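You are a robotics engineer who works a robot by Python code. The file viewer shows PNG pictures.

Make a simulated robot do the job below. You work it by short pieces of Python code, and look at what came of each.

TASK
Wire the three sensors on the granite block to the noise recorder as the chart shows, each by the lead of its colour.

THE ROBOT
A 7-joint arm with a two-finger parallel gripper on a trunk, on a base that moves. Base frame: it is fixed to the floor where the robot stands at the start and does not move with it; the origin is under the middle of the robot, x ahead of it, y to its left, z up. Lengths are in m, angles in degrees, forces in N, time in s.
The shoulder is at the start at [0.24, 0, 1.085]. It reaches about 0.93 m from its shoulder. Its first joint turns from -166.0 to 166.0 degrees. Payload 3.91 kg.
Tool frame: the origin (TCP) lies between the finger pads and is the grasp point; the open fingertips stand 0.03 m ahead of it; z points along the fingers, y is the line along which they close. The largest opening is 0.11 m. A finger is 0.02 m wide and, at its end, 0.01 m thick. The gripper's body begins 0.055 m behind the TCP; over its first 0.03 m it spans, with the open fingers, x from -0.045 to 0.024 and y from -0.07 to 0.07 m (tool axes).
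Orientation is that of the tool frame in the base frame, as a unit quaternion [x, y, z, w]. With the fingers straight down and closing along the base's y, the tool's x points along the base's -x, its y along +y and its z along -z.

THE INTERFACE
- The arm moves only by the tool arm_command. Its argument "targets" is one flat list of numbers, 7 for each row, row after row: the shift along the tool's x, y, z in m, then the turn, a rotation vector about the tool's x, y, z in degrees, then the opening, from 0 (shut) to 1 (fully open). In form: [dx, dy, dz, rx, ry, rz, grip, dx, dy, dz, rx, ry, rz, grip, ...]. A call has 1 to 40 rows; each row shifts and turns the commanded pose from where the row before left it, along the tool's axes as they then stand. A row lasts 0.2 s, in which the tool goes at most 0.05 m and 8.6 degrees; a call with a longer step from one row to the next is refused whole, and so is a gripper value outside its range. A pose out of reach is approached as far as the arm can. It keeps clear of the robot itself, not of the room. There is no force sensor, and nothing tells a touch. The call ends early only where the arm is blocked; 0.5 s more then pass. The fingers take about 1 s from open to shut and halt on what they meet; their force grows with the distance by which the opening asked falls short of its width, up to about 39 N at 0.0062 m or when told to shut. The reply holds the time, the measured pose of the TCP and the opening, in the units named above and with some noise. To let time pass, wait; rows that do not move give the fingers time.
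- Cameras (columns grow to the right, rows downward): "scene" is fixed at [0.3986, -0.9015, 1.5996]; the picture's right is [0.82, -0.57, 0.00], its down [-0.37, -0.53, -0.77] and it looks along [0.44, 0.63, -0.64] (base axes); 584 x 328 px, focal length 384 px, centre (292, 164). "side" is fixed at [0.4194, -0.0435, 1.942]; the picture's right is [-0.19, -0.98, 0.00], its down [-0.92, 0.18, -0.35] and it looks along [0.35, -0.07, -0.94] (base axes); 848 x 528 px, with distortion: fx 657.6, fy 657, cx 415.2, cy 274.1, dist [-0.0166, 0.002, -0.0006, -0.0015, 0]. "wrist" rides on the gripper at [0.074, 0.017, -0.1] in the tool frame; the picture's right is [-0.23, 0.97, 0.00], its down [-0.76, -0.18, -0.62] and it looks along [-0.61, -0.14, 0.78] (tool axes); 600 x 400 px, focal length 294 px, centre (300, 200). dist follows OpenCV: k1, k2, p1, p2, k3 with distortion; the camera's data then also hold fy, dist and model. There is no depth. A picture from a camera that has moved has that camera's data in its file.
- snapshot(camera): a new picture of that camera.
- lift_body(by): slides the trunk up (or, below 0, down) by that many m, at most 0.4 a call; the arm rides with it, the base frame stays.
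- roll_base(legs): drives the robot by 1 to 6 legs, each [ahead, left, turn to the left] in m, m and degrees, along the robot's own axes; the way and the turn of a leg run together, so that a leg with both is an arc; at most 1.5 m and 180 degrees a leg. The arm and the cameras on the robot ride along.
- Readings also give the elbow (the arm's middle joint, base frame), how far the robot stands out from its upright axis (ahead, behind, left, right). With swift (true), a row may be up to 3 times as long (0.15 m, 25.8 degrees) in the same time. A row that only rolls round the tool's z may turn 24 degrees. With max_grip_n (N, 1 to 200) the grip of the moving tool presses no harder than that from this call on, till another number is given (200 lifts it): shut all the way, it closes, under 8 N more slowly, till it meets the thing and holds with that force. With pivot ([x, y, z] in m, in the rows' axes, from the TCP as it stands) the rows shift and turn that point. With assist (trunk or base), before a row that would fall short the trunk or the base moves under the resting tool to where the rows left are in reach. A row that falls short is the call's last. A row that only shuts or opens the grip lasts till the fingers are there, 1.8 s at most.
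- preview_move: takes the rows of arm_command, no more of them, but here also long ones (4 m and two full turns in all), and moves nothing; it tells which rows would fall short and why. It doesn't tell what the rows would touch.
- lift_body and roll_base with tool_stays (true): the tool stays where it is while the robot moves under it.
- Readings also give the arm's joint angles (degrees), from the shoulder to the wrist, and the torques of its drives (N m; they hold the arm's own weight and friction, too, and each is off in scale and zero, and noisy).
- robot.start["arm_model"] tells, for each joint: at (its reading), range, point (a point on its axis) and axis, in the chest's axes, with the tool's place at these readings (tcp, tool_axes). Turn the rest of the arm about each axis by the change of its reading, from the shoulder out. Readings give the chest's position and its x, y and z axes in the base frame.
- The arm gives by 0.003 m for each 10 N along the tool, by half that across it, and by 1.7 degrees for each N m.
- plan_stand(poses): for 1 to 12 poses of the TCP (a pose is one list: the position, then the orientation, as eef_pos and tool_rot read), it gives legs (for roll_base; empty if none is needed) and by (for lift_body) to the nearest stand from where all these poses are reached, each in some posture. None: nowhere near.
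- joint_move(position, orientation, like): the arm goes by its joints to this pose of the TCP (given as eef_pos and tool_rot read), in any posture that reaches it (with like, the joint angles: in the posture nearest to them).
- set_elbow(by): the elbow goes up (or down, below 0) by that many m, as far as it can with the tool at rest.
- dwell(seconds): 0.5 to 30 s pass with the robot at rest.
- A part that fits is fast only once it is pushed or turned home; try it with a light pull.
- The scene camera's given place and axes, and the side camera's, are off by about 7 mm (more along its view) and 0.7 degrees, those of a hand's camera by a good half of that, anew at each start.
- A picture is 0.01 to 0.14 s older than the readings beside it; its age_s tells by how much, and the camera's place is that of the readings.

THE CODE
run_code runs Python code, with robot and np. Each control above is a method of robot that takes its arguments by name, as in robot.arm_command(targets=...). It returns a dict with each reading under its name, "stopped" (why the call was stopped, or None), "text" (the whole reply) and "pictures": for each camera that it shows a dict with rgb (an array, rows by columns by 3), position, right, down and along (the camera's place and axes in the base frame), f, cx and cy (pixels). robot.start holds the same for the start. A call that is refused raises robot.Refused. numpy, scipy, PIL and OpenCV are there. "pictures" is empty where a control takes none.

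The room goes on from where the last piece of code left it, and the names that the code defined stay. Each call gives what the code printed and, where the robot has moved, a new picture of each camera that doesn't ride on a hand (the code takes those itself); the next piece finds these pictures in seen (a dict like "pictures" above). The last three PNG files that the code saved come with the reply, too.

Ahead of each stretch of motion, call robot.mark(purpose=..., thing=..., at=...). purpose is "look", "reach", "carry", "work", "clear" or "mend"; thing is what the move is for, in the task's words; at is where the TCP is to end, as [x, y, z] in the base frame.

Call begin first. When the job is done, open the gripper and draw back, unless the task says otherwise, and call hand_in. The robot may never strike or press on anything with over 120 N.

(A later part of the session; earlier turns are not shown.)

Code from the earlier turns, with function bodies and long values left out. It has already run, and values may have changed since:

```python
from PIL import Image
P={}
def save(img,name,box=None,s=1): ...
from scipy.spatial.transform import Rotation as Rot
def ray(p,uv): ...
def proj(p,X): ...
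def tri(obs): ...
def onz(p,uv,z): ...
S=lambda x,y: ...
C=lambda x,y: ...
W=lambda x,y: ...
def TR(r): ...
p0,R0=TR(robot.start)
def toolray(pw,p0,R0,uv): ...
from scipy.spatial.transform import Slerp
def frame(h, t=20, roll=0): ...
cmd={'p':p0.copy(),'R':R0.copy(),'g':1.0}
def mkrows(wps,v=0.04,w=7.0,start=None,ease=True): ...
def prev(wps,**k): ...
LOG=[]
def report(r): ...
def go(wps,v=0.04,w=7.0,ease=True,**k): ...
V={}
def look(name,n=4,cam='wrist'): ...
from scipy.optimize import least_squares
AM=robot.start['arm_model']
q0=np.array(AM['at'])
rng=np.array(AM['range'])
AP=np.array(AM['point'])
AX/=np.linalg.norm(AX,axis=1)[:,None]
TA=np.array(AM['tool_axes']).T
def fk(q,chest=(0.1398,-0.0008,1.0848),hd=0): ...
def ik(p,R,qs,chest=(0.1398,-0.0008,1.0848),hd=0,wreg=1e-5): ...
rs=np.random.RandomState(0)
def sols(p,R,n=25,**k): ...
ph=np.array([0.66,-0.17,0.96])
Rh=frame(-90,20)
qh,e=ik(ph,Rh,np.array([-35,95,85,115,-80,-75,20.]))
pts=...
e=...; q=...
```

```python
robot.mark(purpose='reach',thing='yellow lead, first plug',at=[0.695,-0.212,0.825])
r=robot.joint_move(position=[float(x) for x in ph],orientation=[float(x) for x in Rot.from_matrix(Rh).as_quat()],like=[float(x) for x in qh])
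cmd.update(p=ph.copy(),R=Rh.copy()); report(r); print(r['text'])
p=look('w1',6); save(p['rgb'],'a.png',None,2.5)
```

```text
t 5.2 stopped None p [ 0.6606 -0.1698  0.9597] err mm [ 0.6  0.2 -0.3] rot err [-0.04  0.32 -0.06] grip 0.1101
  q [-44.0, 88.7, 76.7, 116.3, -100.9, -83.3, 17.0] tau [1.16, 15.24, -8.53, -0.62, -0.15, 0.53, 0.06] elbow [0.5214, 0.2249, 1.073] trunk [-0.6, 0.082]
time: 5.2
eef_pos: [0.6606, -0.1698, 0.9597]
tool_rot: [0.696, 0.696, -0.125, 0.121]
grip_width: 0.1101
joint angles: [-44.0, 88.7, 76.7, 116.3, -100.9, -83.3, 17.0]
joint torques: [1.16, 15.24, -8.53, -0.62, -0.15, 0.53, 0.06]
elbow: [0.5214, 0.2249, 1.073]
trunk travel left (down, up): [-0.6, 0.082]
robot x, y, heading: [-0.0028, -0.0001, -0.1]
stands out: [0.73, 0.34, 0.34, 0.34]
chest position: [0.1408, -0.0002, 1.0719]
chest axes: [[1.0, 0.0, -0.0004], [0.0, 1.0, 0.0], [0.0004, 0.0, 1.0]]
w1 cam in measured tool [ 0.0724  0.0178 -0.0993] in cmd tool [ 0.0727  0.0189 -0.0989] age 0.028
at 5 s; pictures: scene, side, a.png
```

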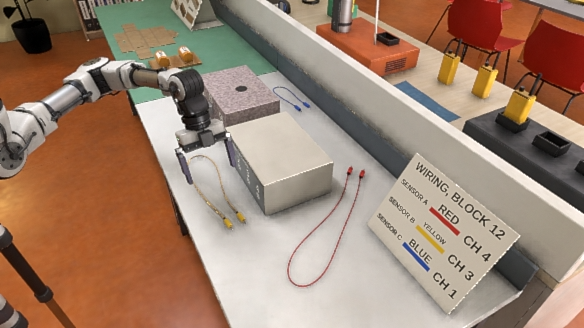

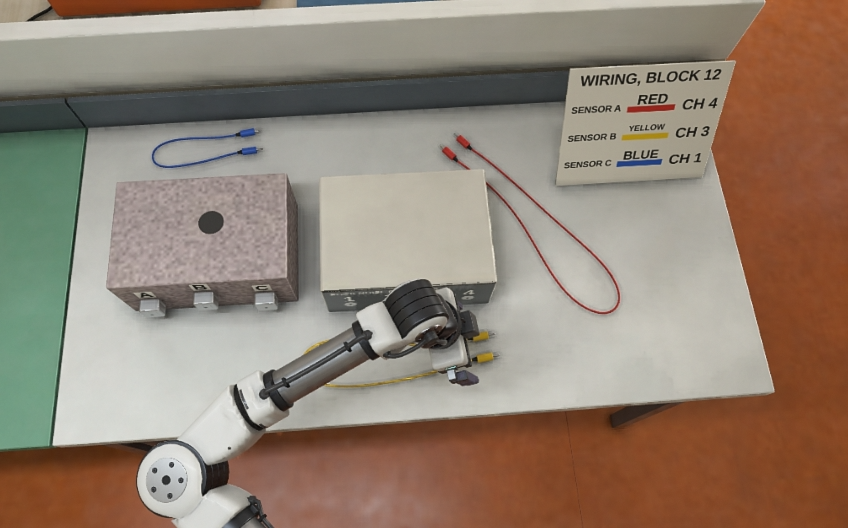

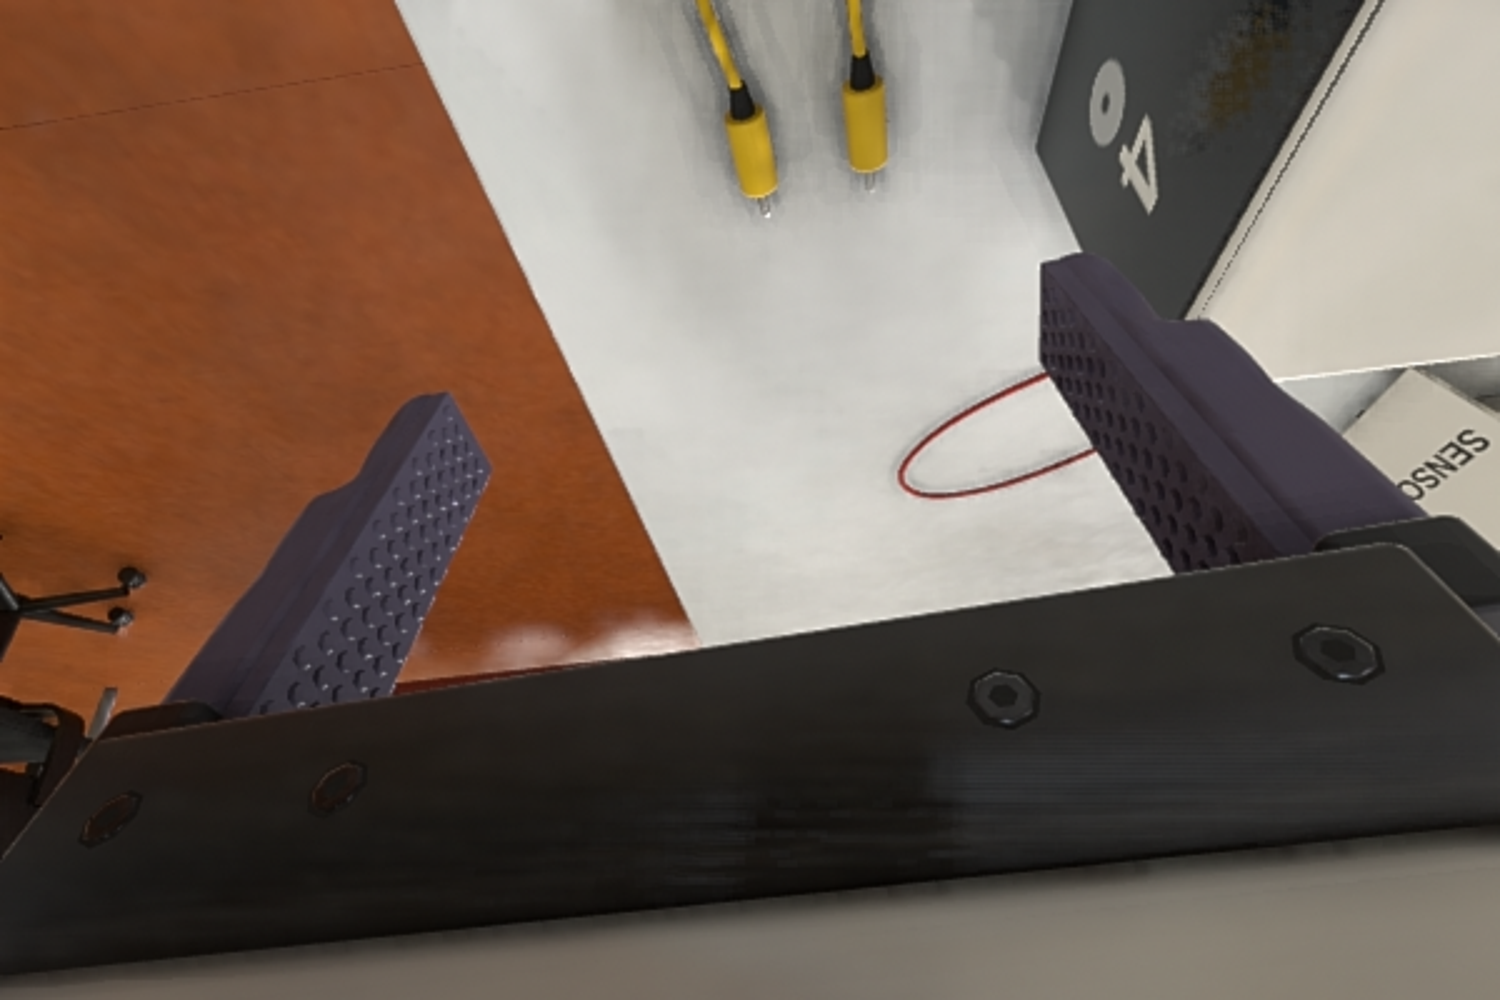

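```python
from PIL import ImageDraw
def zoom(name,box,s,marks=(),tick=10,gain=1.0):
    img=V[name]['rgb'] if isinstance(name,str) else name
    if gain!=1: img=(255*(img/255.)**(1/gain)).astype(np.uint8)
    im=Image.fromarray(img).crop(box); im=im.resize((int(im.width*s),int(im.height*s)),Image.BICUBIC); d=ImageDraw.Draw(im)
    for x in range(int(np.ceil(box[0]/tick)*tick),box[2],tick):
        X=(x-box[0])*s; d.line([X,0,X,7],fill=(0,255,255)); d.text((X+2,7),str(x),fill=(0,160,255))
    for y in range(int(np.ceil(box[1]/tick)*tick),box[3],tick):
        Y=(y-box[1])*s; d.line([0,Y,7,Y],fill=(0,255,255)); d.text((9,Y-5),str(y),fill=(0,160,255))
    for m in marks:
        m=np.array(m,float)
        if m.ndim==1:
            X,Y=(m[0]-box[0])*s,(m[1]-box[1])*s; d.line([X-5,Y,X+5,Y],fill=(0,255,0)); d.line([X,Y-5,X,Y+5],fill=(0,255,0))
        else: d.line([((a-box[0])*s,(b-box[1])*s) for a,b in m],fill=(255,0,255))
    return im
zoom('w1',(280,0,480,110),8).save('a.png')
zoom('w0',(270,130,470,250),8).save('b.png')
im=Image.new('RGB',(1440,720)); im.paste(zoom('w1',(140,140,230,230),8,gain=1.5),(0,0)); im.paste(zoom('w1',(400,85,490,175),8,gain=1.5),(720,0)); im.save('c.png')
```

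```text
at 5 s; pictures: a.png, b.png, c.png
```

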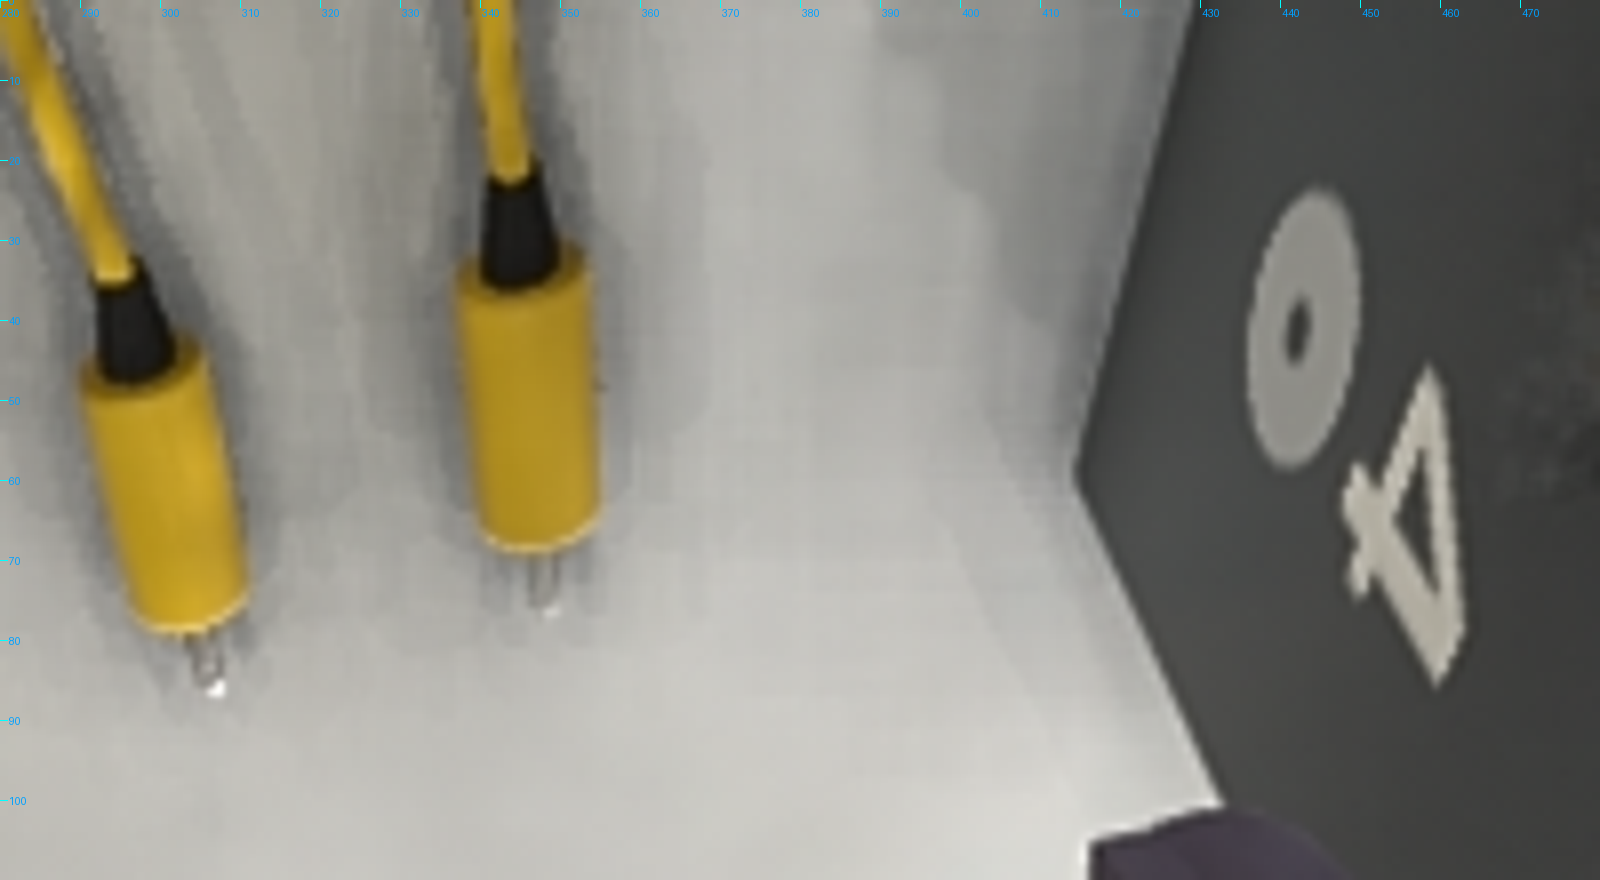

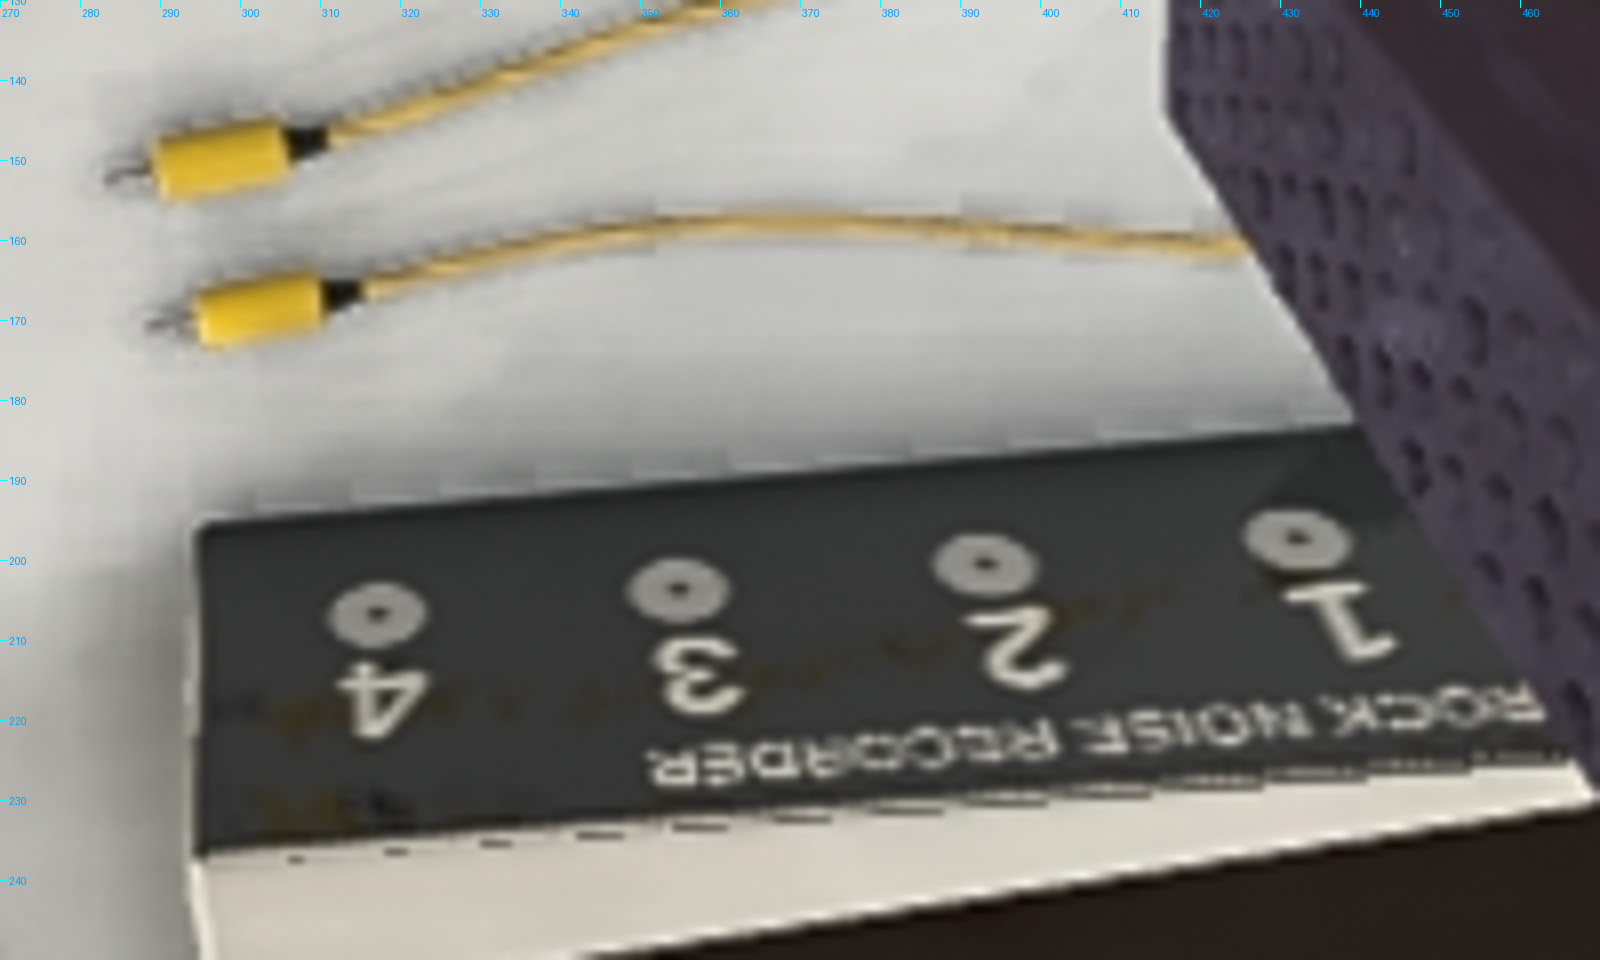

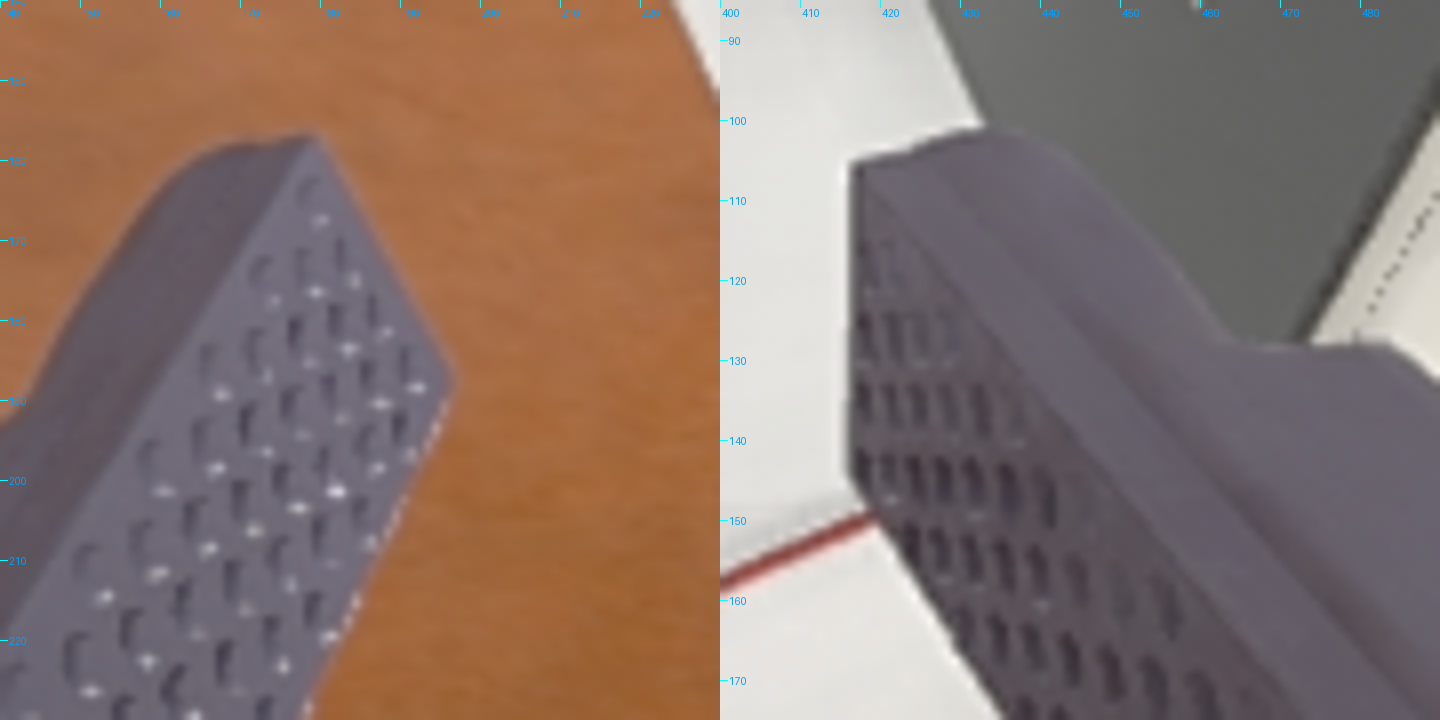

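```python
CAMT=np.array([0.0735,0.017,-0.1]); 
cr=np.array([-0.2274,0.9738,0.0]); ca=np.array([-0.6086,-0.142,0.7808]); cr/=np.linalg.norm(cr); ca-=cr*(ca@cr); ca/=np.linalg.norm(ca); CAMR=np.array([cr,np.cross(ca,cr),ca]).T
def camR(p):
    M=np.array([p['right'],p['down'],p['along']]).T; u,_,vt=np.linalg.svd(M); return u@vt
def pictool(p):
    R=camR(p)@CAMR.T; return p['position']-R@CAMT,R
for n in ['w0','w1']:
    t,R=pictool(V[n]); print(n,(t-V[n]['mp'])*1000,Rot.from_matrix(R@V[n]['mR'].T).as_rotvec(degrees=True),(t-V[n]['cp'])*1000,Rot.from_matrix(R@V[n]['cR'].T).as_rotvec(degrees=True))
OBS=[]  # view, point, uv, sigma
def ob(v,d,sig=0.4):
    for k,uv in d.items():
        OBS[:]=[o for o in OBS if not(o[0]==v and o[1]==k)]; OBS.append((v,k,np.array(uv,float),sig))
for k,v in pts.items():
    if k=='sC': continue
    for p,uv in v:
        if p is P['side']: ob('side0',{k:uv},0.6)
        if p is P['scene']: ob('scene0',{k:uv},0.7)
ob('w0',dict(ch4=(317.1,206.6),ch3=(354.9,203.6),ch2=(393.1,200.5),ch1=(432.1,197.4),rec_bfr=(294.4,195.3),rec_tfr=(294,237.5),Ynear=(297.5,150),Yfar=(302.4,168.8)))
ob('w1',dict(ch4=(442.25,41.4),rec_bfr=(414.4,58.75),Yfar=(346.1,49.2),Ynear=(300.6,60.5)))
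ob('w1',dict(chart_bl=(564,147.2)),1.0); ob('side0',dict(chart_bl=(556,186)),1.0); ob('scene0',dict(chart_bl=(367.5,224.5)),1.0)
FOBS=[((1,-1),0.1101,(179.9,156.6)),((-1,-1),0.1101,(197.1,187.6)),((1,1),0.1101,(416.4,105.25)),((-1,1),0.1101,(415.9,144.25))]
CAL={}
def rv(x): return Rot.from_rotvec(x).as_matrix()
def withpose(p,t,R):
    q=dict(p); q['position']=t; q['right'],q['down'],q['along']=R.T; return q
def basetool(p):
    t,R=pictool(p); a=CAL.get('mix',0.5)
    return t+(p['mp']-t)*a, rv(Rot.from_matrix(p['mR']@R.T).as_rotvec()*a)@R
def corr(v,cal=None,dv=None):
    cal=cal or CAL; p=V[v] if isinstance(v,str) else v
    if p['rgb'].shape[1]==600:
        t,R=p.get('bt') or basetool(p)
        if dv is None: dv=cal.get('dv',{}).get(v) if isinstance(v,str) else None
        if dv is not None: t=t+dv[:3]; R=rv(dv[3:])@R
        c=cal['wrist']; q=withpose(p,t+R@(CAMT+CAMR@c[:3]),R@CAMR@rv(c[3:])); q['tp'],q['tR']=t,R; return q
    c=cal['side' if 'dist' in p else 'scene']; R=camR(p)
    return withpose(p,p['position']+R@c[:3],R@rv(c[3:]))
def toolcam(cal=None):
    c=(cal or CAL)['wrist']; return withpose(V['w0'],CAMT+CAMR@c[:3],CAMR@rv(c[3:]))
PT={}; EXTRA=[]
def BA(sp=0.0005,sr=0.12,verbose=True):
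    names=sorted({o[1] for o in OBS if sum(x[1]==o[1] for x in OBS)>1}); wv=sorted({o[0] for o in OBS if V[o[0]]['rgb'].shape[1]==600})
    for v in wv: V[v]['bt']=basetool(V[v])
    obs=[o for o in OBS if o[1] in names]
    X0=[PT[n] if n in PT else tri([(V[o[0]],o[2]) for o in obs if o[1]==n])[0] for n in names]
    x0=np.concatenate([np.zeros(18),[0.0095,0.028,0.0],np.zeros(6*len(wv)),np.ravel(X0)])
    def un(x):
        cal=dict(wrist=x[:6],side=x[6:12],scene=x[12:18],fa=x[18],fz=x[19],fg=x[20],dv={v:x[21+6*i:27+6*i] for i,v in enumerate(wv)})
        return cal,dict(zip(names,x[21+6*len(wv):].reshape(-1,3)))
    def f(x):
        cal,X=un(x); cams={v:corr(v,cal) for v in {o[0] for o in obs}}; tc=toolcam(cal)
        r=[(proj(cams[v],X[k])-uv)/s for v,k,uv,s in obs]
        r+=[(proj(tc,[sx*cal['fa'],sy*(g/2+cal['fg']),cal['fz']])-uv)/0.5 for (sx,sy),g,uv in FOBS]
        r+=[cal['wrist']/np.array([.003,.003,.006,.007,.007,.007]),cal['side']/np.array([.006,.006,.012,.012,.012,.012]),cal['scene']/np.array([.006,.006,.012,.012,.012,.012])]
        r+=[[(cal['fa']-0.01)/0.002,(cal['fz']-0.03)/0.003,cal['fg']/0.001]]
        r+=[d/np.array([sp]*3+[np.radians(sr)]*3) for d in cal['dv'].values()]
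        r+=[np.atleast_1d(e(X)) for e in EXTRA]
        return np.concatenate(r)
    s=least_squares(f,x0,x_scale=0.001); cal,X=un(s.x); CAL.update(cal); PT.update(X)
    cov=np.linalg.inv(s.jac.T@s.jac); sd=np.sqrt(np.diag(cov)); sc,sX=un(sd)
    if verbose:
        print('cost',2*s.cost,'dof',len(s.fun)-len(x0))
        for c in ['wrist','side','scene']: print(c,cal[c][:3]*1000,np.degrees(cal[c][3:]),'sd',(sc[c][:3]*1000).round(1),np.degrees(sc[c][3:]).round(2))
        print('finger',cal['fa'],cal['fz'],cal['fg'],'sd',sc['fz'])
        for v in wv: print(v,(cal['dv'][v][:3]*1000).round(2),np.degrees(cal['dv'][v][3:]).round(2))
        for n in names: print(n,X[n],(sX[n]*1000).round(1))
        for i,o in enumerate(obs):
            e=s.fun[2*i:2*i+2]
            if np.abs(e).max()>2.2: print('  resid',o[0],o[1],e*o[3])
        print('finger resid',s.fun[2*len(obs):2*len(obs)+2*len(FOBS)].round(1)*0.5)
EXTRA.append(lambda X:np.array([X['ch1'][2]-X['ch4'][2],X['ch2'][2]-X['ch4'][2],X['ch3'][2]-X['ch4'][2],X['Yfar'][2]-X['Ynear'][2]])/0.0002)
EXTRA.append(lambda X:np.array([X[k][2]-X['Yfar'][2] for k in ['Bfar','Bnear','Rl','Rr']])/0.001)
EXTRA.append(lambda X:np.array([X[k][2]-X['rec_tfr'][2] for k in ['rec_tfl','rec_tbl','rec_tbr']]+list(X['rec_tfr'][:2]-X['rec_bfr'][:2]))/0.001)
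BA()
```

```text
w0 [ 0.0034 -0.8805  0.8525] [ 0.0128 -0.0024 -0.0023] [ 0.0034 -0.8805  0.8525] [ 0.0128 -0.0024 -0.0023]
w1 [ 0.9823 -1.1721 -0.4974] [ 0.1243 -0.0606  0.0523] [ 1.5823 -0.9721 -0.7974] [ 0.08    0.2588 -0.0037]
Traceback (most recent call last):
  File "code10", line 14, in <module>
    for k,v in pts.items():
               ^^^^^^^^^
AttributeError: 'numpy.ndarray' object has no attribute 'items'. Did you mean: 'item'?
at 5 s; pictures: none, as the robot has not moved
```

```python
Sx=lambda x,y:(90+x/3.5,110+y/3.5); Cx=lambda x,y:(170+x/5,50+y/5)
tab={'Yfar':[(1366,791),(354,835)],'Ynear':[(1381,865),(289,863)],'Bfar':[(551,78),(682,274)],'Bnear':[(557,143),(638,290)],
'Rl':[(1256,151),(900,602)],'Rr':[(1306,110),(961,617)],
'rec_tfr':[(1423,601),(471,678)],'rec_tfl':[(808,633),(274,388)],'rec_tbr':[(1380,209),(817,562)],'rec_tbl':[(806,237),(580,309)],'rec_bfr':[(1396,673),(476,824)],
'ch4':[(1321,657),(441,735)],'ch3':[(1186,665),(392,660)],'ch2':[(1049,672),(348,590)],'ch1':[(912,680),(307,530)],
'blk_tfr':[(689,587),(273,321)],'blk_tfl':[(57,622),(137,129)],'blk_tbl':[(93,253),(379,74)],'blk_tbr':[(686,222),(549,251)],'hole':[(423,393),(356,193)]}
for k,(a,b) in tab.items(): ob('side0',{k:Sx(*a)},0.5); ob('scene0',{k:Cx(*b)},0.7)
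ob('w0',dict(ch4=(317.1,206.6),ch3=(354.9,203.6),ch2=(393.1,200.5),ch1=(432.1,197.4),rec_bfr=(294.4,195.3),rec_tfr=(294,237.5),Ynear=(297.5,150),Yfar=(302.4,168.8)))
ob('w1',dict(ch4=(442.25,41.4),rec_bfr=(414.4,58.75),Yfar=(346.1,49.2),Ynear=(300.6,60.5)))
ob('w1',dict(chart_bl=(564,147.2)),1.0); ob('side0',dict(chart_bl=(556,186)),1.0); ob('scene0',dict(chart_bl=(367.5,224.5)),1.0)
FOBS=[((1,-1),0.1101,(179.9,156.6)),((-1,-1),0.1101,(197.1,187.6)),((1,1),0.1101,(416.4,105.25)),((-1,1),0.1101,(415.9,144.25))]
CAL={}
def rv(x): return Rot.from_rotvec(x).as_matrix()
def withpose(p,t,R):
    q=dict(p); q['position']=t; q['right'],q['down'],q['along']=R.T; return q
def basetool(p):
    t,R=pictool(p); a=CAL.get('mix',0.5)
    return t+(p['mp']-t)*a, rv(Rot.from_matrix(p['mR']@R.T).as_rotvec()*a)@R
def corr(v,cal=None,dv=None):
    cal=cal or CAL; p=V[v] if isinstance(v,str) else v
    if p['rgb'].shape[1]==600:
        t,R=p.get('bt') or basetool(p)
        if dv is None: dv=cal.get('dv',{}).get(v) if isinstance(v,str) else None
        if dv is not None: t=t+dv[:3]; R=rv(dv[3:])@R
        c=cal['wrist']; q=withpose(p,t+R@(CAMT+CAMR@c[:3]),R@CAMR@rv(c[3:])); q['tp'],q['tR']=t,R; return q
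    c=cal['side' if 'dist' in p else 'scene']; R=camR(p)
    return withpose(p,p['position']+R@c[:3],R@rv(c[3:]))
def toolcam(cal=None):
    c=(cal or CAL)['wrist']; return withpose(V['w0'],CAMT+CAMR@c[:3],CAMR@rv(c[3:]))
PT={}; EXTRA=[]
def BA(sp=0.0006,sr=0.12,verbose=True,show=None):
    names=sorted({o[1] for o in OBS if sum(x[1]==o[1] for x in OBS)>1}); wv=sorted({o[0] for o in OBS if V[o[0]]['rgb'].shape[1]==600})
    for v in wv: V[v]['bt']=basetool(V[v])
    obs=[o for o in OBS if o[1] in names]
    X0=[PT[n] if n in PT else tri([(V[o[0]],o[2]) for o in obs if o[1]==n])[0] for n in names]
    x0=np.concatenate([CAL.get('wrist',np.zeros(6)),CAL.get('side',np.zeros(6)),CAL.get('scene',np.zeros(6)),[0.0095,0.028,0.0],np.zeros(6*len(wv)),np.ravel(X0)])
    def un(x):
        cal=dict(wrist=x[:6],side=x[6:12],scene=x[12:18],fa=x[18],fz=x[19],fg=x[20],dv={v:x[21+6*i:27+6*i] for i,v in enumerate(wv)})
        return cal,dict(zip(names,x[21+6*len(wv):].reshape(-1,3)))
    def f(x):
        cal,X=un(x); cams={v:corr(v,cal) for v in {o[0] for o in obs}}; tc=toolcam(cal)
        r=[(proj(cams[v],X[k])-uv)/s for v,k,uv,s in obs]
        r+=[(proj(tc,[sx*cal['fa'],sy*(g/2+cal['fg']),cal['fz']])-uv)/0.5 for (sx,sy),g,uv in FOBS]
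        r+=[cal['wrist']/np.array([.003,.003,.006,.007,.007,.007]),cal['side']/np.array([.006,.006,.012,.012,.012,.012]),cal['scene']/np.array([.006,.006,.012,.012,.012,.012])]
        r+=[[(cal['fa']-0.01)/0.002,(cal['fz']-0.03)/0.003,cal['fg']/0.001]]
        r+=[d/np.array([sp]*3+[np.radians(sr)]*3) for d in cal['dv'].values()]
        r+=[np.atleast_1d(e(X)) for e in EXTRA]
        return np.concatenate(r)
    s=least_squares(f,x0,x_scale=0.001,max_nfev=15); cal,X=un(s.x); CAL.update(cal); PT.update(X)
    cov=np.linalg.inv(s.jac.T@s.jac); sd=np.sqrt(np.diag(cov)); sc,sX=un(sd)
    if verbose:
        print('cost',2*s.cost,'dof',len(s.fun)-len(x0))
        for c in ['wrist','side','scene']: print(c,cal[c][:3]*1000,np.degrees(cal[c][3:]),'sd',(sc[c][:3]*1000).round(1),np.degrees(sc[c][3:]).round(2))
        print('finger',cal['fa'],cal['fz'],cal['fg'],'sd',sc['fz'])
        for v in wv: print(v,(cal['dv'][v][:3]*1000).round(2),np.degrees(cal['dv'][v][3:]).round(2))
        for n in (show or names): print(n,X[n],(sX[n]*1000).round(1))
        for i,o in enumerate(obs):
            e=s.fun[2*i:2*i+2]
            if np.abs(e).max()>2.2: print('  resid',o[0],o[1],e*o[3])
        print('finger resid',s.fun[2*len(obs):2*len(obs)+2*len(FOBS)].round(1)*0.5)
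EXTRA.append(lambda X:np.array([X['ch1'][2]-X['ch4'][2],X['ch2'][2]-X['ch4'][2],X['ch3'][2]-X['ch4'][2],X['Yfar'][2]-X['Ynear'][2]])/0.0002)
EXTRA.append(lambda X:np.array([X[k][2]-X['Yfar'][2] for k in ['Bfar','Bnear','Rl','Rr']])/0.001)
EXTRA.append(lambda X:np.array([X[k][2]-X['rec_tfr'][2] for k in ['rec_tfl','rec_tbl','rec_tbr']]+list(X['rec_tfr'][:2]-X['rec_bfr'][:2]))/0.001)
BA()
```

```text
cost 30.930597914356344 dof 68
wrist [1.9445 0.8685 8.0396] [-0.445   0.027   0.0448] sd [0.6 1.5 2.1] [0.2  0.21 0.12]
side [ 1.7855 -0.5651 -6.7927] [-0.1646  0.4348 -0.3955] sd [4.9 4.6 6.4] [0.22 0.24 0.22]
scene [ 1.7765  2.0194 -1.5814] [-0.3856  0.38   -0.3115] sd [4.6 4.2 6.6] [0.2  0.24 0.23]
finger 0.00953843150881098 0.02872712878991097 0.0002593972669369692 sd 0.0022883996253668234
w0 [ 0.11 -0.    0.01] [ 0.02 -0.02 -0.01]
w1 [-0.12  0.04 -0.02] [-0.02  0.03 -0.01]
Bfar [1.2101 0.1433 0.7886] [4.5 3.5 3.1]
Bnear [1.166  0.144  0.7886] [4.2 3.4 3.1]
Rl [ 1.0882 -0.2526  0.7884] [3.2 2.5 3.1]
Rr [ 1.1099 -0.2868  0.7885] [3.4 2.6 3.1]
Yfar [ 0.7028 -0.2307  0.7885] [0.9 1.4 2.9]
Ynear [ 0.6629 -0.2305  0.7885] [0.8 1.4 2.9]
blk_tbl [1.0643 0.3604 0.913 ] [4.8 4.6 5.4]
blk_tbr [1.0297 0.0642 0.9096] [3.6 2.7 4.4]
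blk_tfl [0.8676 0.3835 0.9119] [3.6 4.6 5.4]
blk_tfr [0.8297 0.0857 0.914 ] [2.5 2.4 4.3]
ch1 [ 0.7941 -0.0095  0.8246] [1.7 1.9 2.9]
ch2 [ 0.7854 -0.079   0.8246] [1.6 1.7 2.9]
ch3 [ 0.7765 -0.1486  0.8246] [1.5 1.6 2.9]
ch4 [ 0.7678 -0.2189  0.8246] [1.3 1.6 2.9]
chart_bl [ 0.9792 -0.4489  0.7852] [2.9 3.  3.7]
hole [0.9554 0.2024 0.9138] [3.5 3.3 4.7]
rec_bfr [ 0.7645 -0.261   0.7819] [1.2 1.6 3.1]
rec_tbl [1.0162 0.0057 0.8987] [3.  2.4 2.9]
rec_tbr [ 0.9789 -0.2891  0.8987] [2.6 2.2 2.9]
rec_tfl [0.8019 0.0342 0.899 ] [2.  2.1 2.9]
rec_tfr [ 0.7641 -0.2609  0.8987] [1.3 1.5 2.8]
finger resid [-0.15  0.    0.2  -0.05  0.1   0.05 -0.05 -0.05]
at 5 s; pictures: none, as the robot has not moved
```

```python
look('scene1',8,'scene'); look('side1',8,'side')
c1=corr('w1'); tp,tR=c1['tp'],c1['tR']
def boxlines(cam,tp,tR,xr,yr,zr):
    L=[]
    for z in zr: L.append([proj(cam,tp+tR@np.array([x,y,z])) for x,y in [(xr[0],yr[0]),(xr[0],yr[1]),(xr[1],yr[1]),(xr[1],yr[0]),(xr[0],yr[0])]])
    return L
for n,box,s_,fn in [('scene1',(160,70,260,195),10,'a.png'),('side1',(400,270,510,400),9,'b.png')]:
    cam=corr(n); zoom(n,box,s_,boxlines(cam,tp,tR,(-0.045,0.024),(-0.06,0.06),(-0.055,-0.1))+[proj(cam,tp+tR@[sx*0.0095,sy*0.055,0.029]) for sx in(1,-1) for sy in (1,-1)],gain=1.4).save(fn)
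tc=toolcam()
for n,uv in dict(bodyL=(85,590),bodyR=(1120,437)).items():
    o,d=ray(tc,np.array(uv)/2); print(n,o+d*(0.024-o[0])/d[0], o+d*(-0.055-o[2])/d[2])
```

```text
bodyL [ 0.024  -0.0519 -0.0565] [ 0.0223 -0.0547 -0.055 ]
bodyR [ 0.024   0.0532 -0.0572] [ 0.0214  0.0554 -0.055 ]
at 5 s; pictures: a.png, b.png
```

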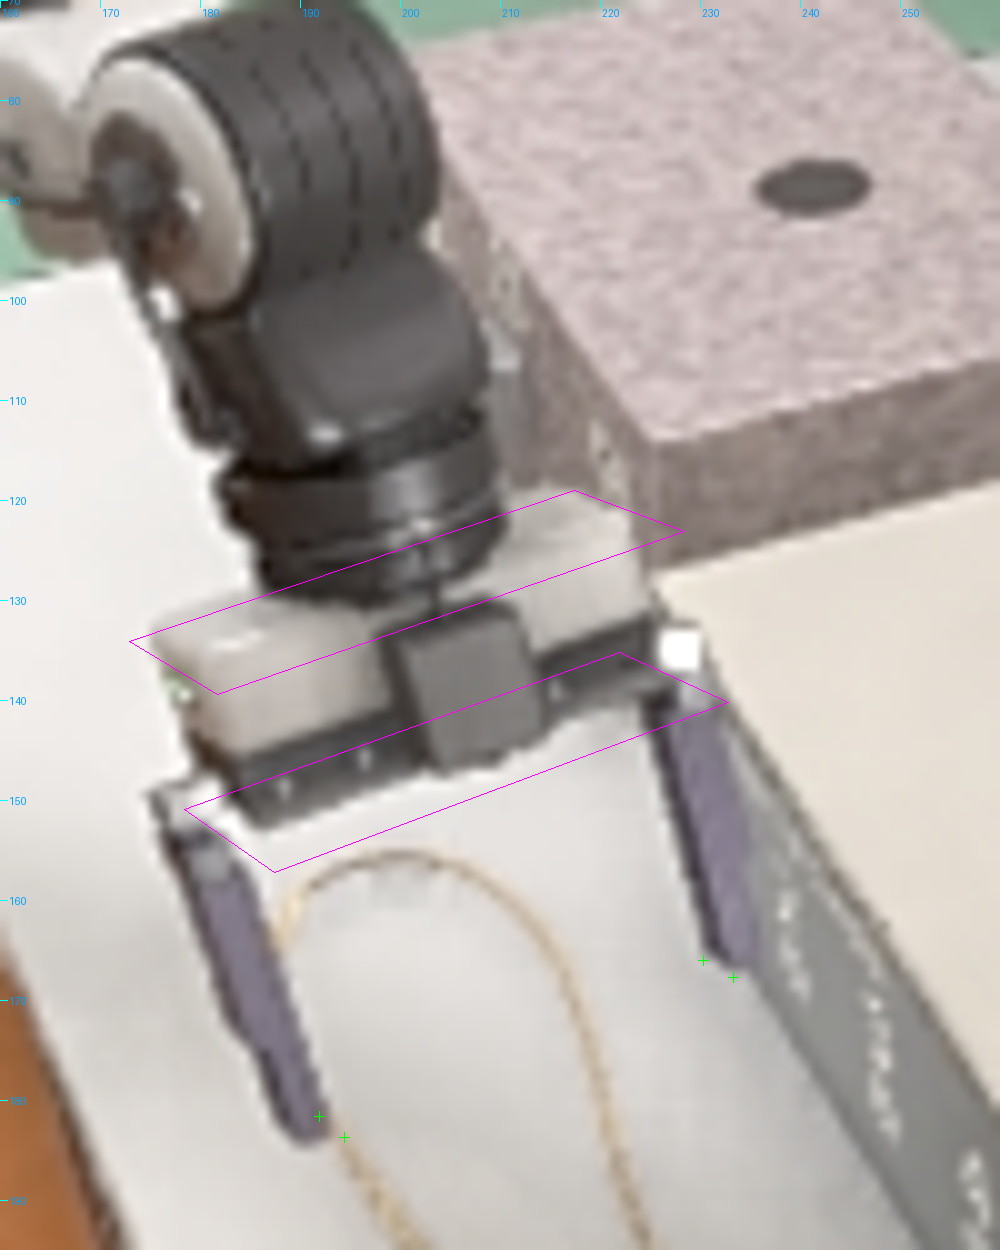

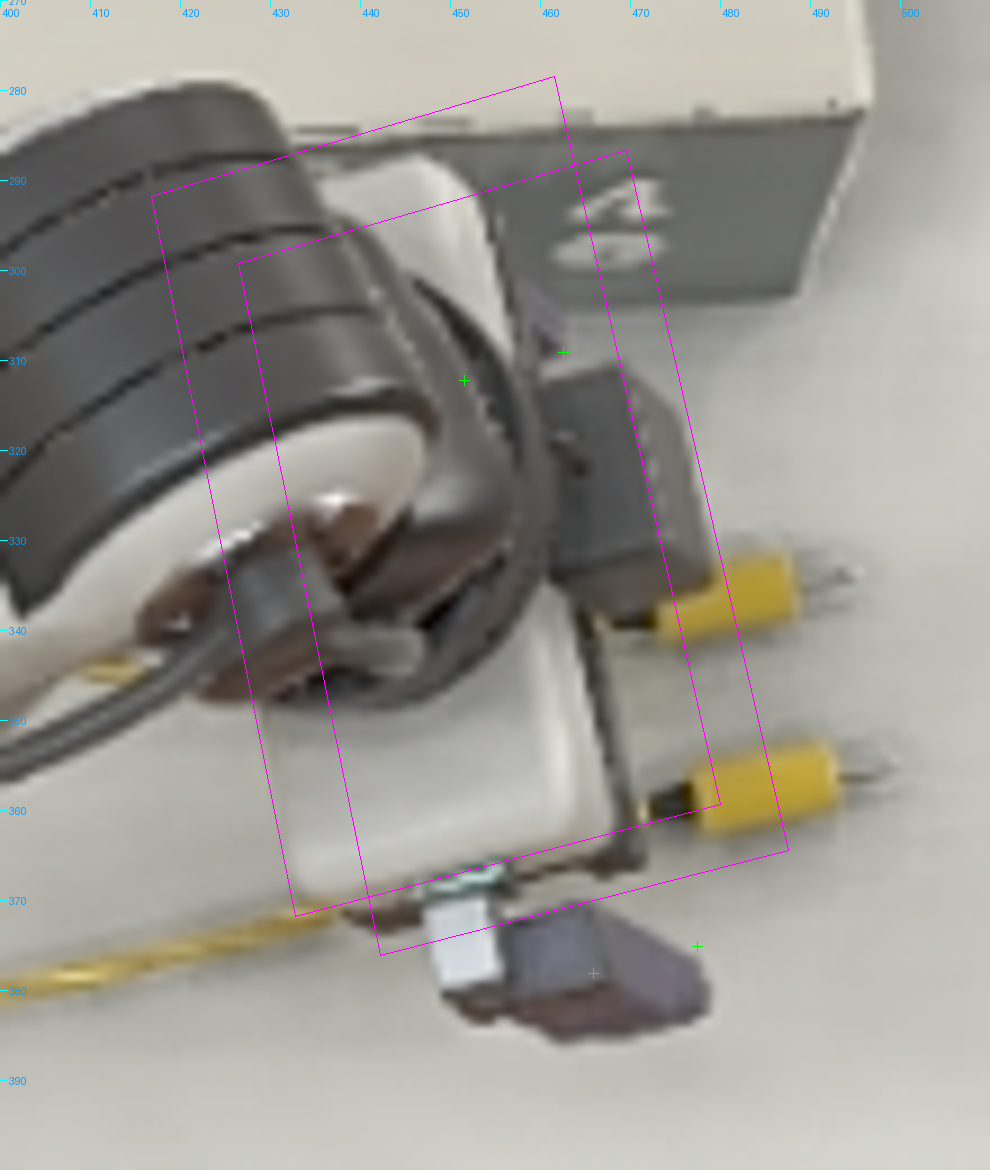

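```python
def hd(h): return np.array([np.cos(np.radians(h)),np.sin(np.radians(h)),0])
UP=np.array([0,0,1.])
def grasp_pose(c,h,t=20,sink=0.0054,back=0.001):
    R=frame(h,t); tip=np.array(c)-back*hd(h)+UP*(-sink+0.0095*np.sin(np.radians(t)))
    return tip-R[:,2]*CAL['fz'],R
z=PT['Yfar'][2]
a=onz(c1,(280+521/8,260/8),z); b=onz(c1,(280+537/8,520/8),z); print(a,b,np.linalg.norm(a-b),np.degrees(np.arctan2(*(b-a)[[1,0]])))
hY=np.degrees(np.arctan2(*(b-a)[[1,0]]))
pg,Rg=grasp_pose(PT['Yfar'],hY); print(pg)
cmd['g']=0.027/0.11
r=go([(pg+[-0.003,0.004,0.035],Rg,cmd['g'])],v=0.02)
p=look('w2',6); save(p['rgb'],'a.png',None,2.5)
```

```text
[ 0.7032 -0.2161  0.7885] [ 0.7025 -0.2458  0.7885] 0.029699242832653527 -91.41286707045998
[ 0.7031 -0.2199  0.8133]
t 7.1 stopped None p [ 0.7001 -0.2168  0.8482] err mm [ 0.0405 -0.8779 -0.1415] rot err [ 0.05 -0.13  0.2 ] grip 0.0274
  q [-36.1, 80.6, 88.6, 106.8, -88.6, -75.4, 21.7] tau [0.86, 15.43, -8.65, 1.55, -0.13, 0.56, 0.02] elbow [0.5482, 0.1814, 1.019] trunk [-0.595, 0.087]
w2 cam in measured tool [ 0.0741  0.0187 -0.0992] in cmd tool [ 0.0733  0.0182 -0.0989] age 0.018
at 7 s; pictures: scene, side, a.png
```

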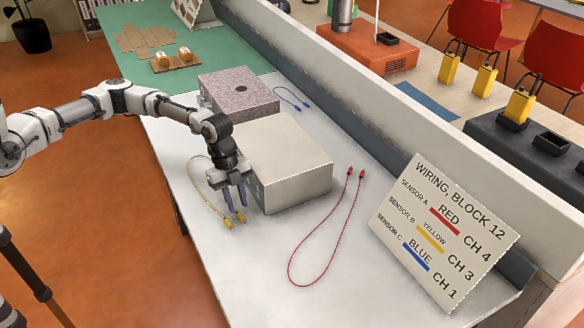

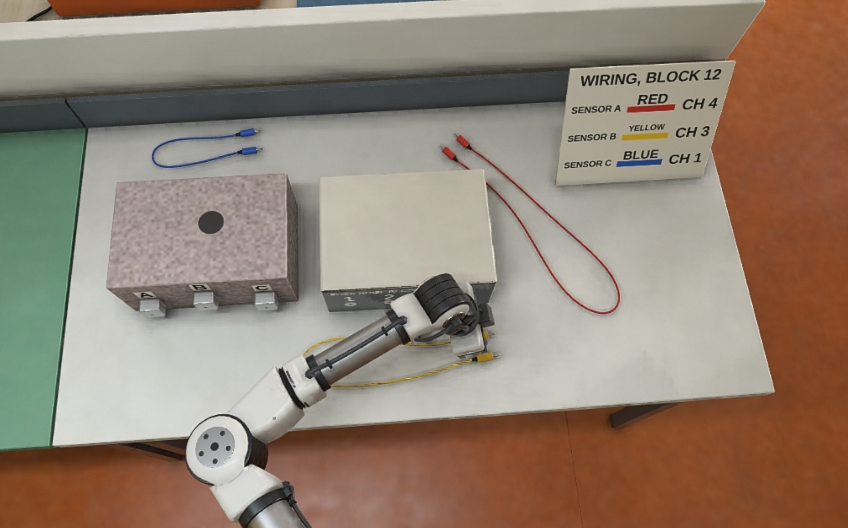

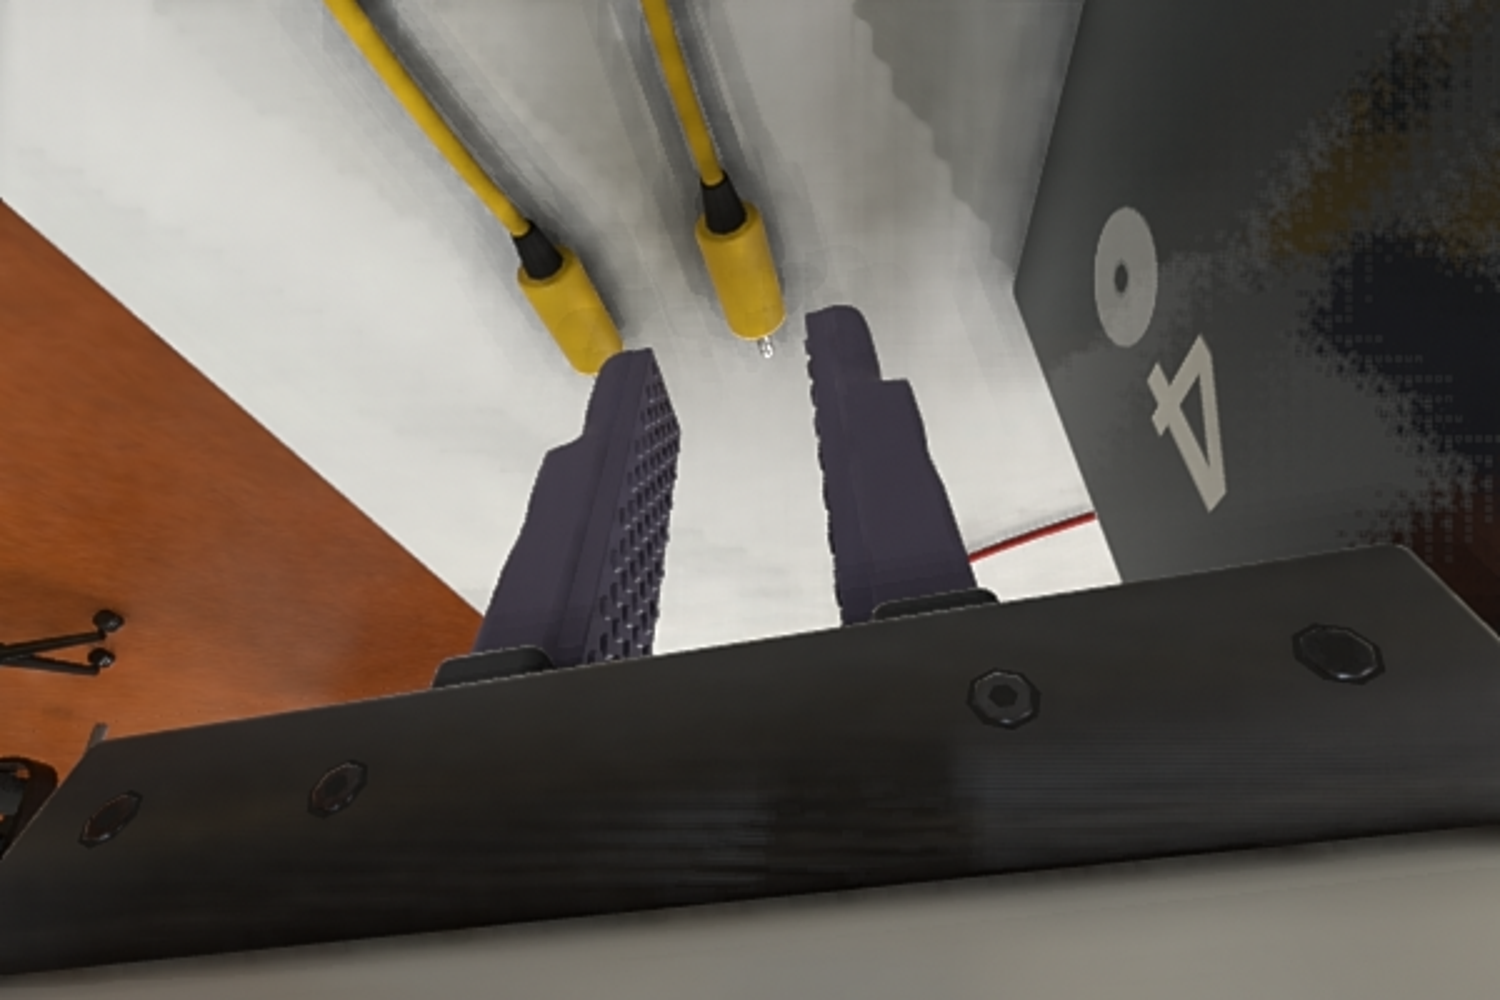

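```python
from scipy import ndimage as ndi
from scipy.spatial import ConvexHull
def projN(p,X):
    d=np.asarray(X)-p['position']; z=d@p['along']; x=d@p['right']/z; y=d@p['down']/z
    if 'dist' in p:
        k1,k2,p1,p2,k3=p['dist']; r2=x*x+y*y; s=1+k1*r2+k2*r2*r2
        x,y=x*s+2*p1*x*y+p2*(r2+2*x*x), y*s+p1*(r2+2*y*y)+2*p2*x*y
    return np.stack([p['cx']+p['f']*x,p['cy']+p.get('fy',p['f'])*y],-1)
def circ(c,d,r,n=48):
    a=np.cross(d,[0.01,0.02,1.]);a/=np.linalg.norm(a);b=np.cross(d,a);t=np.linspace(0,2*np.pi,n)
    return c+r*(np.outer(np.cos(t),a)+np.outer(np.sin(t),b))
def colness(img,col):
    f=img.astype(float)+8; R,G,B=f[...,0],f[...,1],f[...,2]
    if col=='y': return (np.minimum(R,G)-B)
    if col=='r': return (R-np.maximum(G,B))
    return (B-np.maximum(R,G*0.9))
def hull_sd(poly,q):
    h=ConvexHull(poly); return (q@h.equations[:,:2].T+h.equations[:,2]).max(1)
def plug_edges(img,col,poly,rng_=3.0):
    # subpixel colour edges along the normals of a predicted outline
    h=ConvexHull(poly); v=poly[h.vertices]; v=np.vstack([v,v[:1]]); s=np.r_[0,np.cumsum(np.linalg.norm(np.diff(v,axis=0),axis=1))]
    u=np.arange(0,s[-1],0.8); q=np.c_[np.interp(u,s,v[:,0]),np.interp(u,s,v[:,1])]
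    t=np.roll(q,-1,0)-np.roll(q,1,0); t/=np.linalg.norm(t,axis=1)[:,None]; nn=np.c_[t[:,1],-t[:,0]]
    Y=colness(img,col); out=[]; ks=np.arange(-rng_,rng_+.01,0.25)
    for a,n in zip(q,nn):
        pp=a+ks[:,None]*n; y=ndi.map_coordinates(Y,[pp[:,1]-.5,pp[:,0]-.5],order=1)
        hi=y[:len(y)//2].max(); lo=y[-3:].mean()
        if hi-lo<25 or lo>0.35*hi: continue
        g=np.diff(y); j=np.argmin(g); i0=max(j-5,0); i1=min(j+6,len(g)); w=np.clip(-g[i0:i1],0,None)**2
        k=(w*(ks[i0:i1]+0.125)).sum()/w.sum(); out.append(a+k*n)
    return np.array(out)
PL=dict(r=0.007,L=0.029,pin=0.012)
def dirv(h,e): return np.array([np.cos(np.radians(h))*np.cos(np.radians(e)),np.sin(np.radians(h))*np.cos(np.radians(e)),np.sin(np.radians(e))])
def plug_poly(cam,c,d,r=None,L=None):
    r=r or PL['r'];L=L or PL['L']; return projN(cam,np.vstack([circ(c-d*L/2,d,r),circ(c+d*L/2,d,r)]))
def fit_plug(cams,col,c,h,e=0,free='xyzh',excl=None,prior=None,it=3):
    names='xyzherL'; x=np.array([*c,h,e,PL['r'],PL['L']],float); idx=[names.index(k) for k in free]; sc=np.array([1e-3]*3+[1,1,1e-3,1e-3])
    for k in range(it):
        E=[]
        for cam in cams:
            ed=plug_edges(cam['rgb'],col,plug_poly(cam,x[:3],dirv(x[3],x[4]),x[5],x[6]),[5,3,2.5,2.5,2.5][k])
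            if excl is not None: ed=ed[~excl(cam,ed)]
            E.append(ed)
        def f(y):
            z=x.copy(); z[idx]=y; r=[hull_sd(plug_poly(cam,z[:3],dirv(z[3],z[4]),z[5],z[6]),ed) for cam,ed in zip(cams,E)]
            if prior: r.append(np.atleast_1d(prior(z)))
            return np.concatenate(r)
        s=least_squares(f,x[idx],x_scale=sc[idx],loss='cauchy',f_scale=0.4,diff_step=None); x[idx]=s.x
    print('plug',x,'n',[len(a) for a in E],'med res',np.median(np.abs(s.fun)).round(2)); return x,E
def plug_marks(cam,x,pin=None):
    c=x[:3];d=dirv(x[3],x[4]);pin=pin or PL['pin']
    return [projN(cam,circ(c-d*x[6]/2,d,x[5])),projN(cam,circ(c+d*x[6]/2,d,x[5])),projN(cam,circ(c+d*(x[6]/2+pin),d,0.002)),proj(cam,c+d*(x[6]/2+pin))]
zoom('w2',(230,55,350,190),9,gain=1.3).save('a.png')
zoom('w2',(390,70,510,215),8,gain=1.3).save('b.png')
for v in ['w0','w1','w2']:
    x,E=fit_plug([corr(v)],'y',PT['Yfar'],hY,free='xyhrL')
x,E=fit_plug([corr(v) for v in ['w0','w1','w2']],'y',PT['Yfar'],hY,free='xyzhrL')
zoom('w2',(260,60,330,150),11,plug_marks(corr('w2'),x)+list(E[2][::3]),gain=1.3).save('c.png')
```

```text
plug [  0.7028  -0.2308   0.7885 -89.3375   0.       0.0058   0.0271] n [53] med res 0.11
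plug [  0.703   -0.2311   0.7885 -90.3701   0.       0.0065   0.0274] n [109] med res 0.13
plug [  0.7027  -0.2304   0.7885 -90.2472   0.       0.0066   0.0268] n [156] med res 0.11
plug [  0.7028  -0.2302   0.7889 -90.3103   0.       0.0066   0.0267] n [55, 107, 156] med res 0.2
at 7 s; pictures: a.png, b.png, c.png
```

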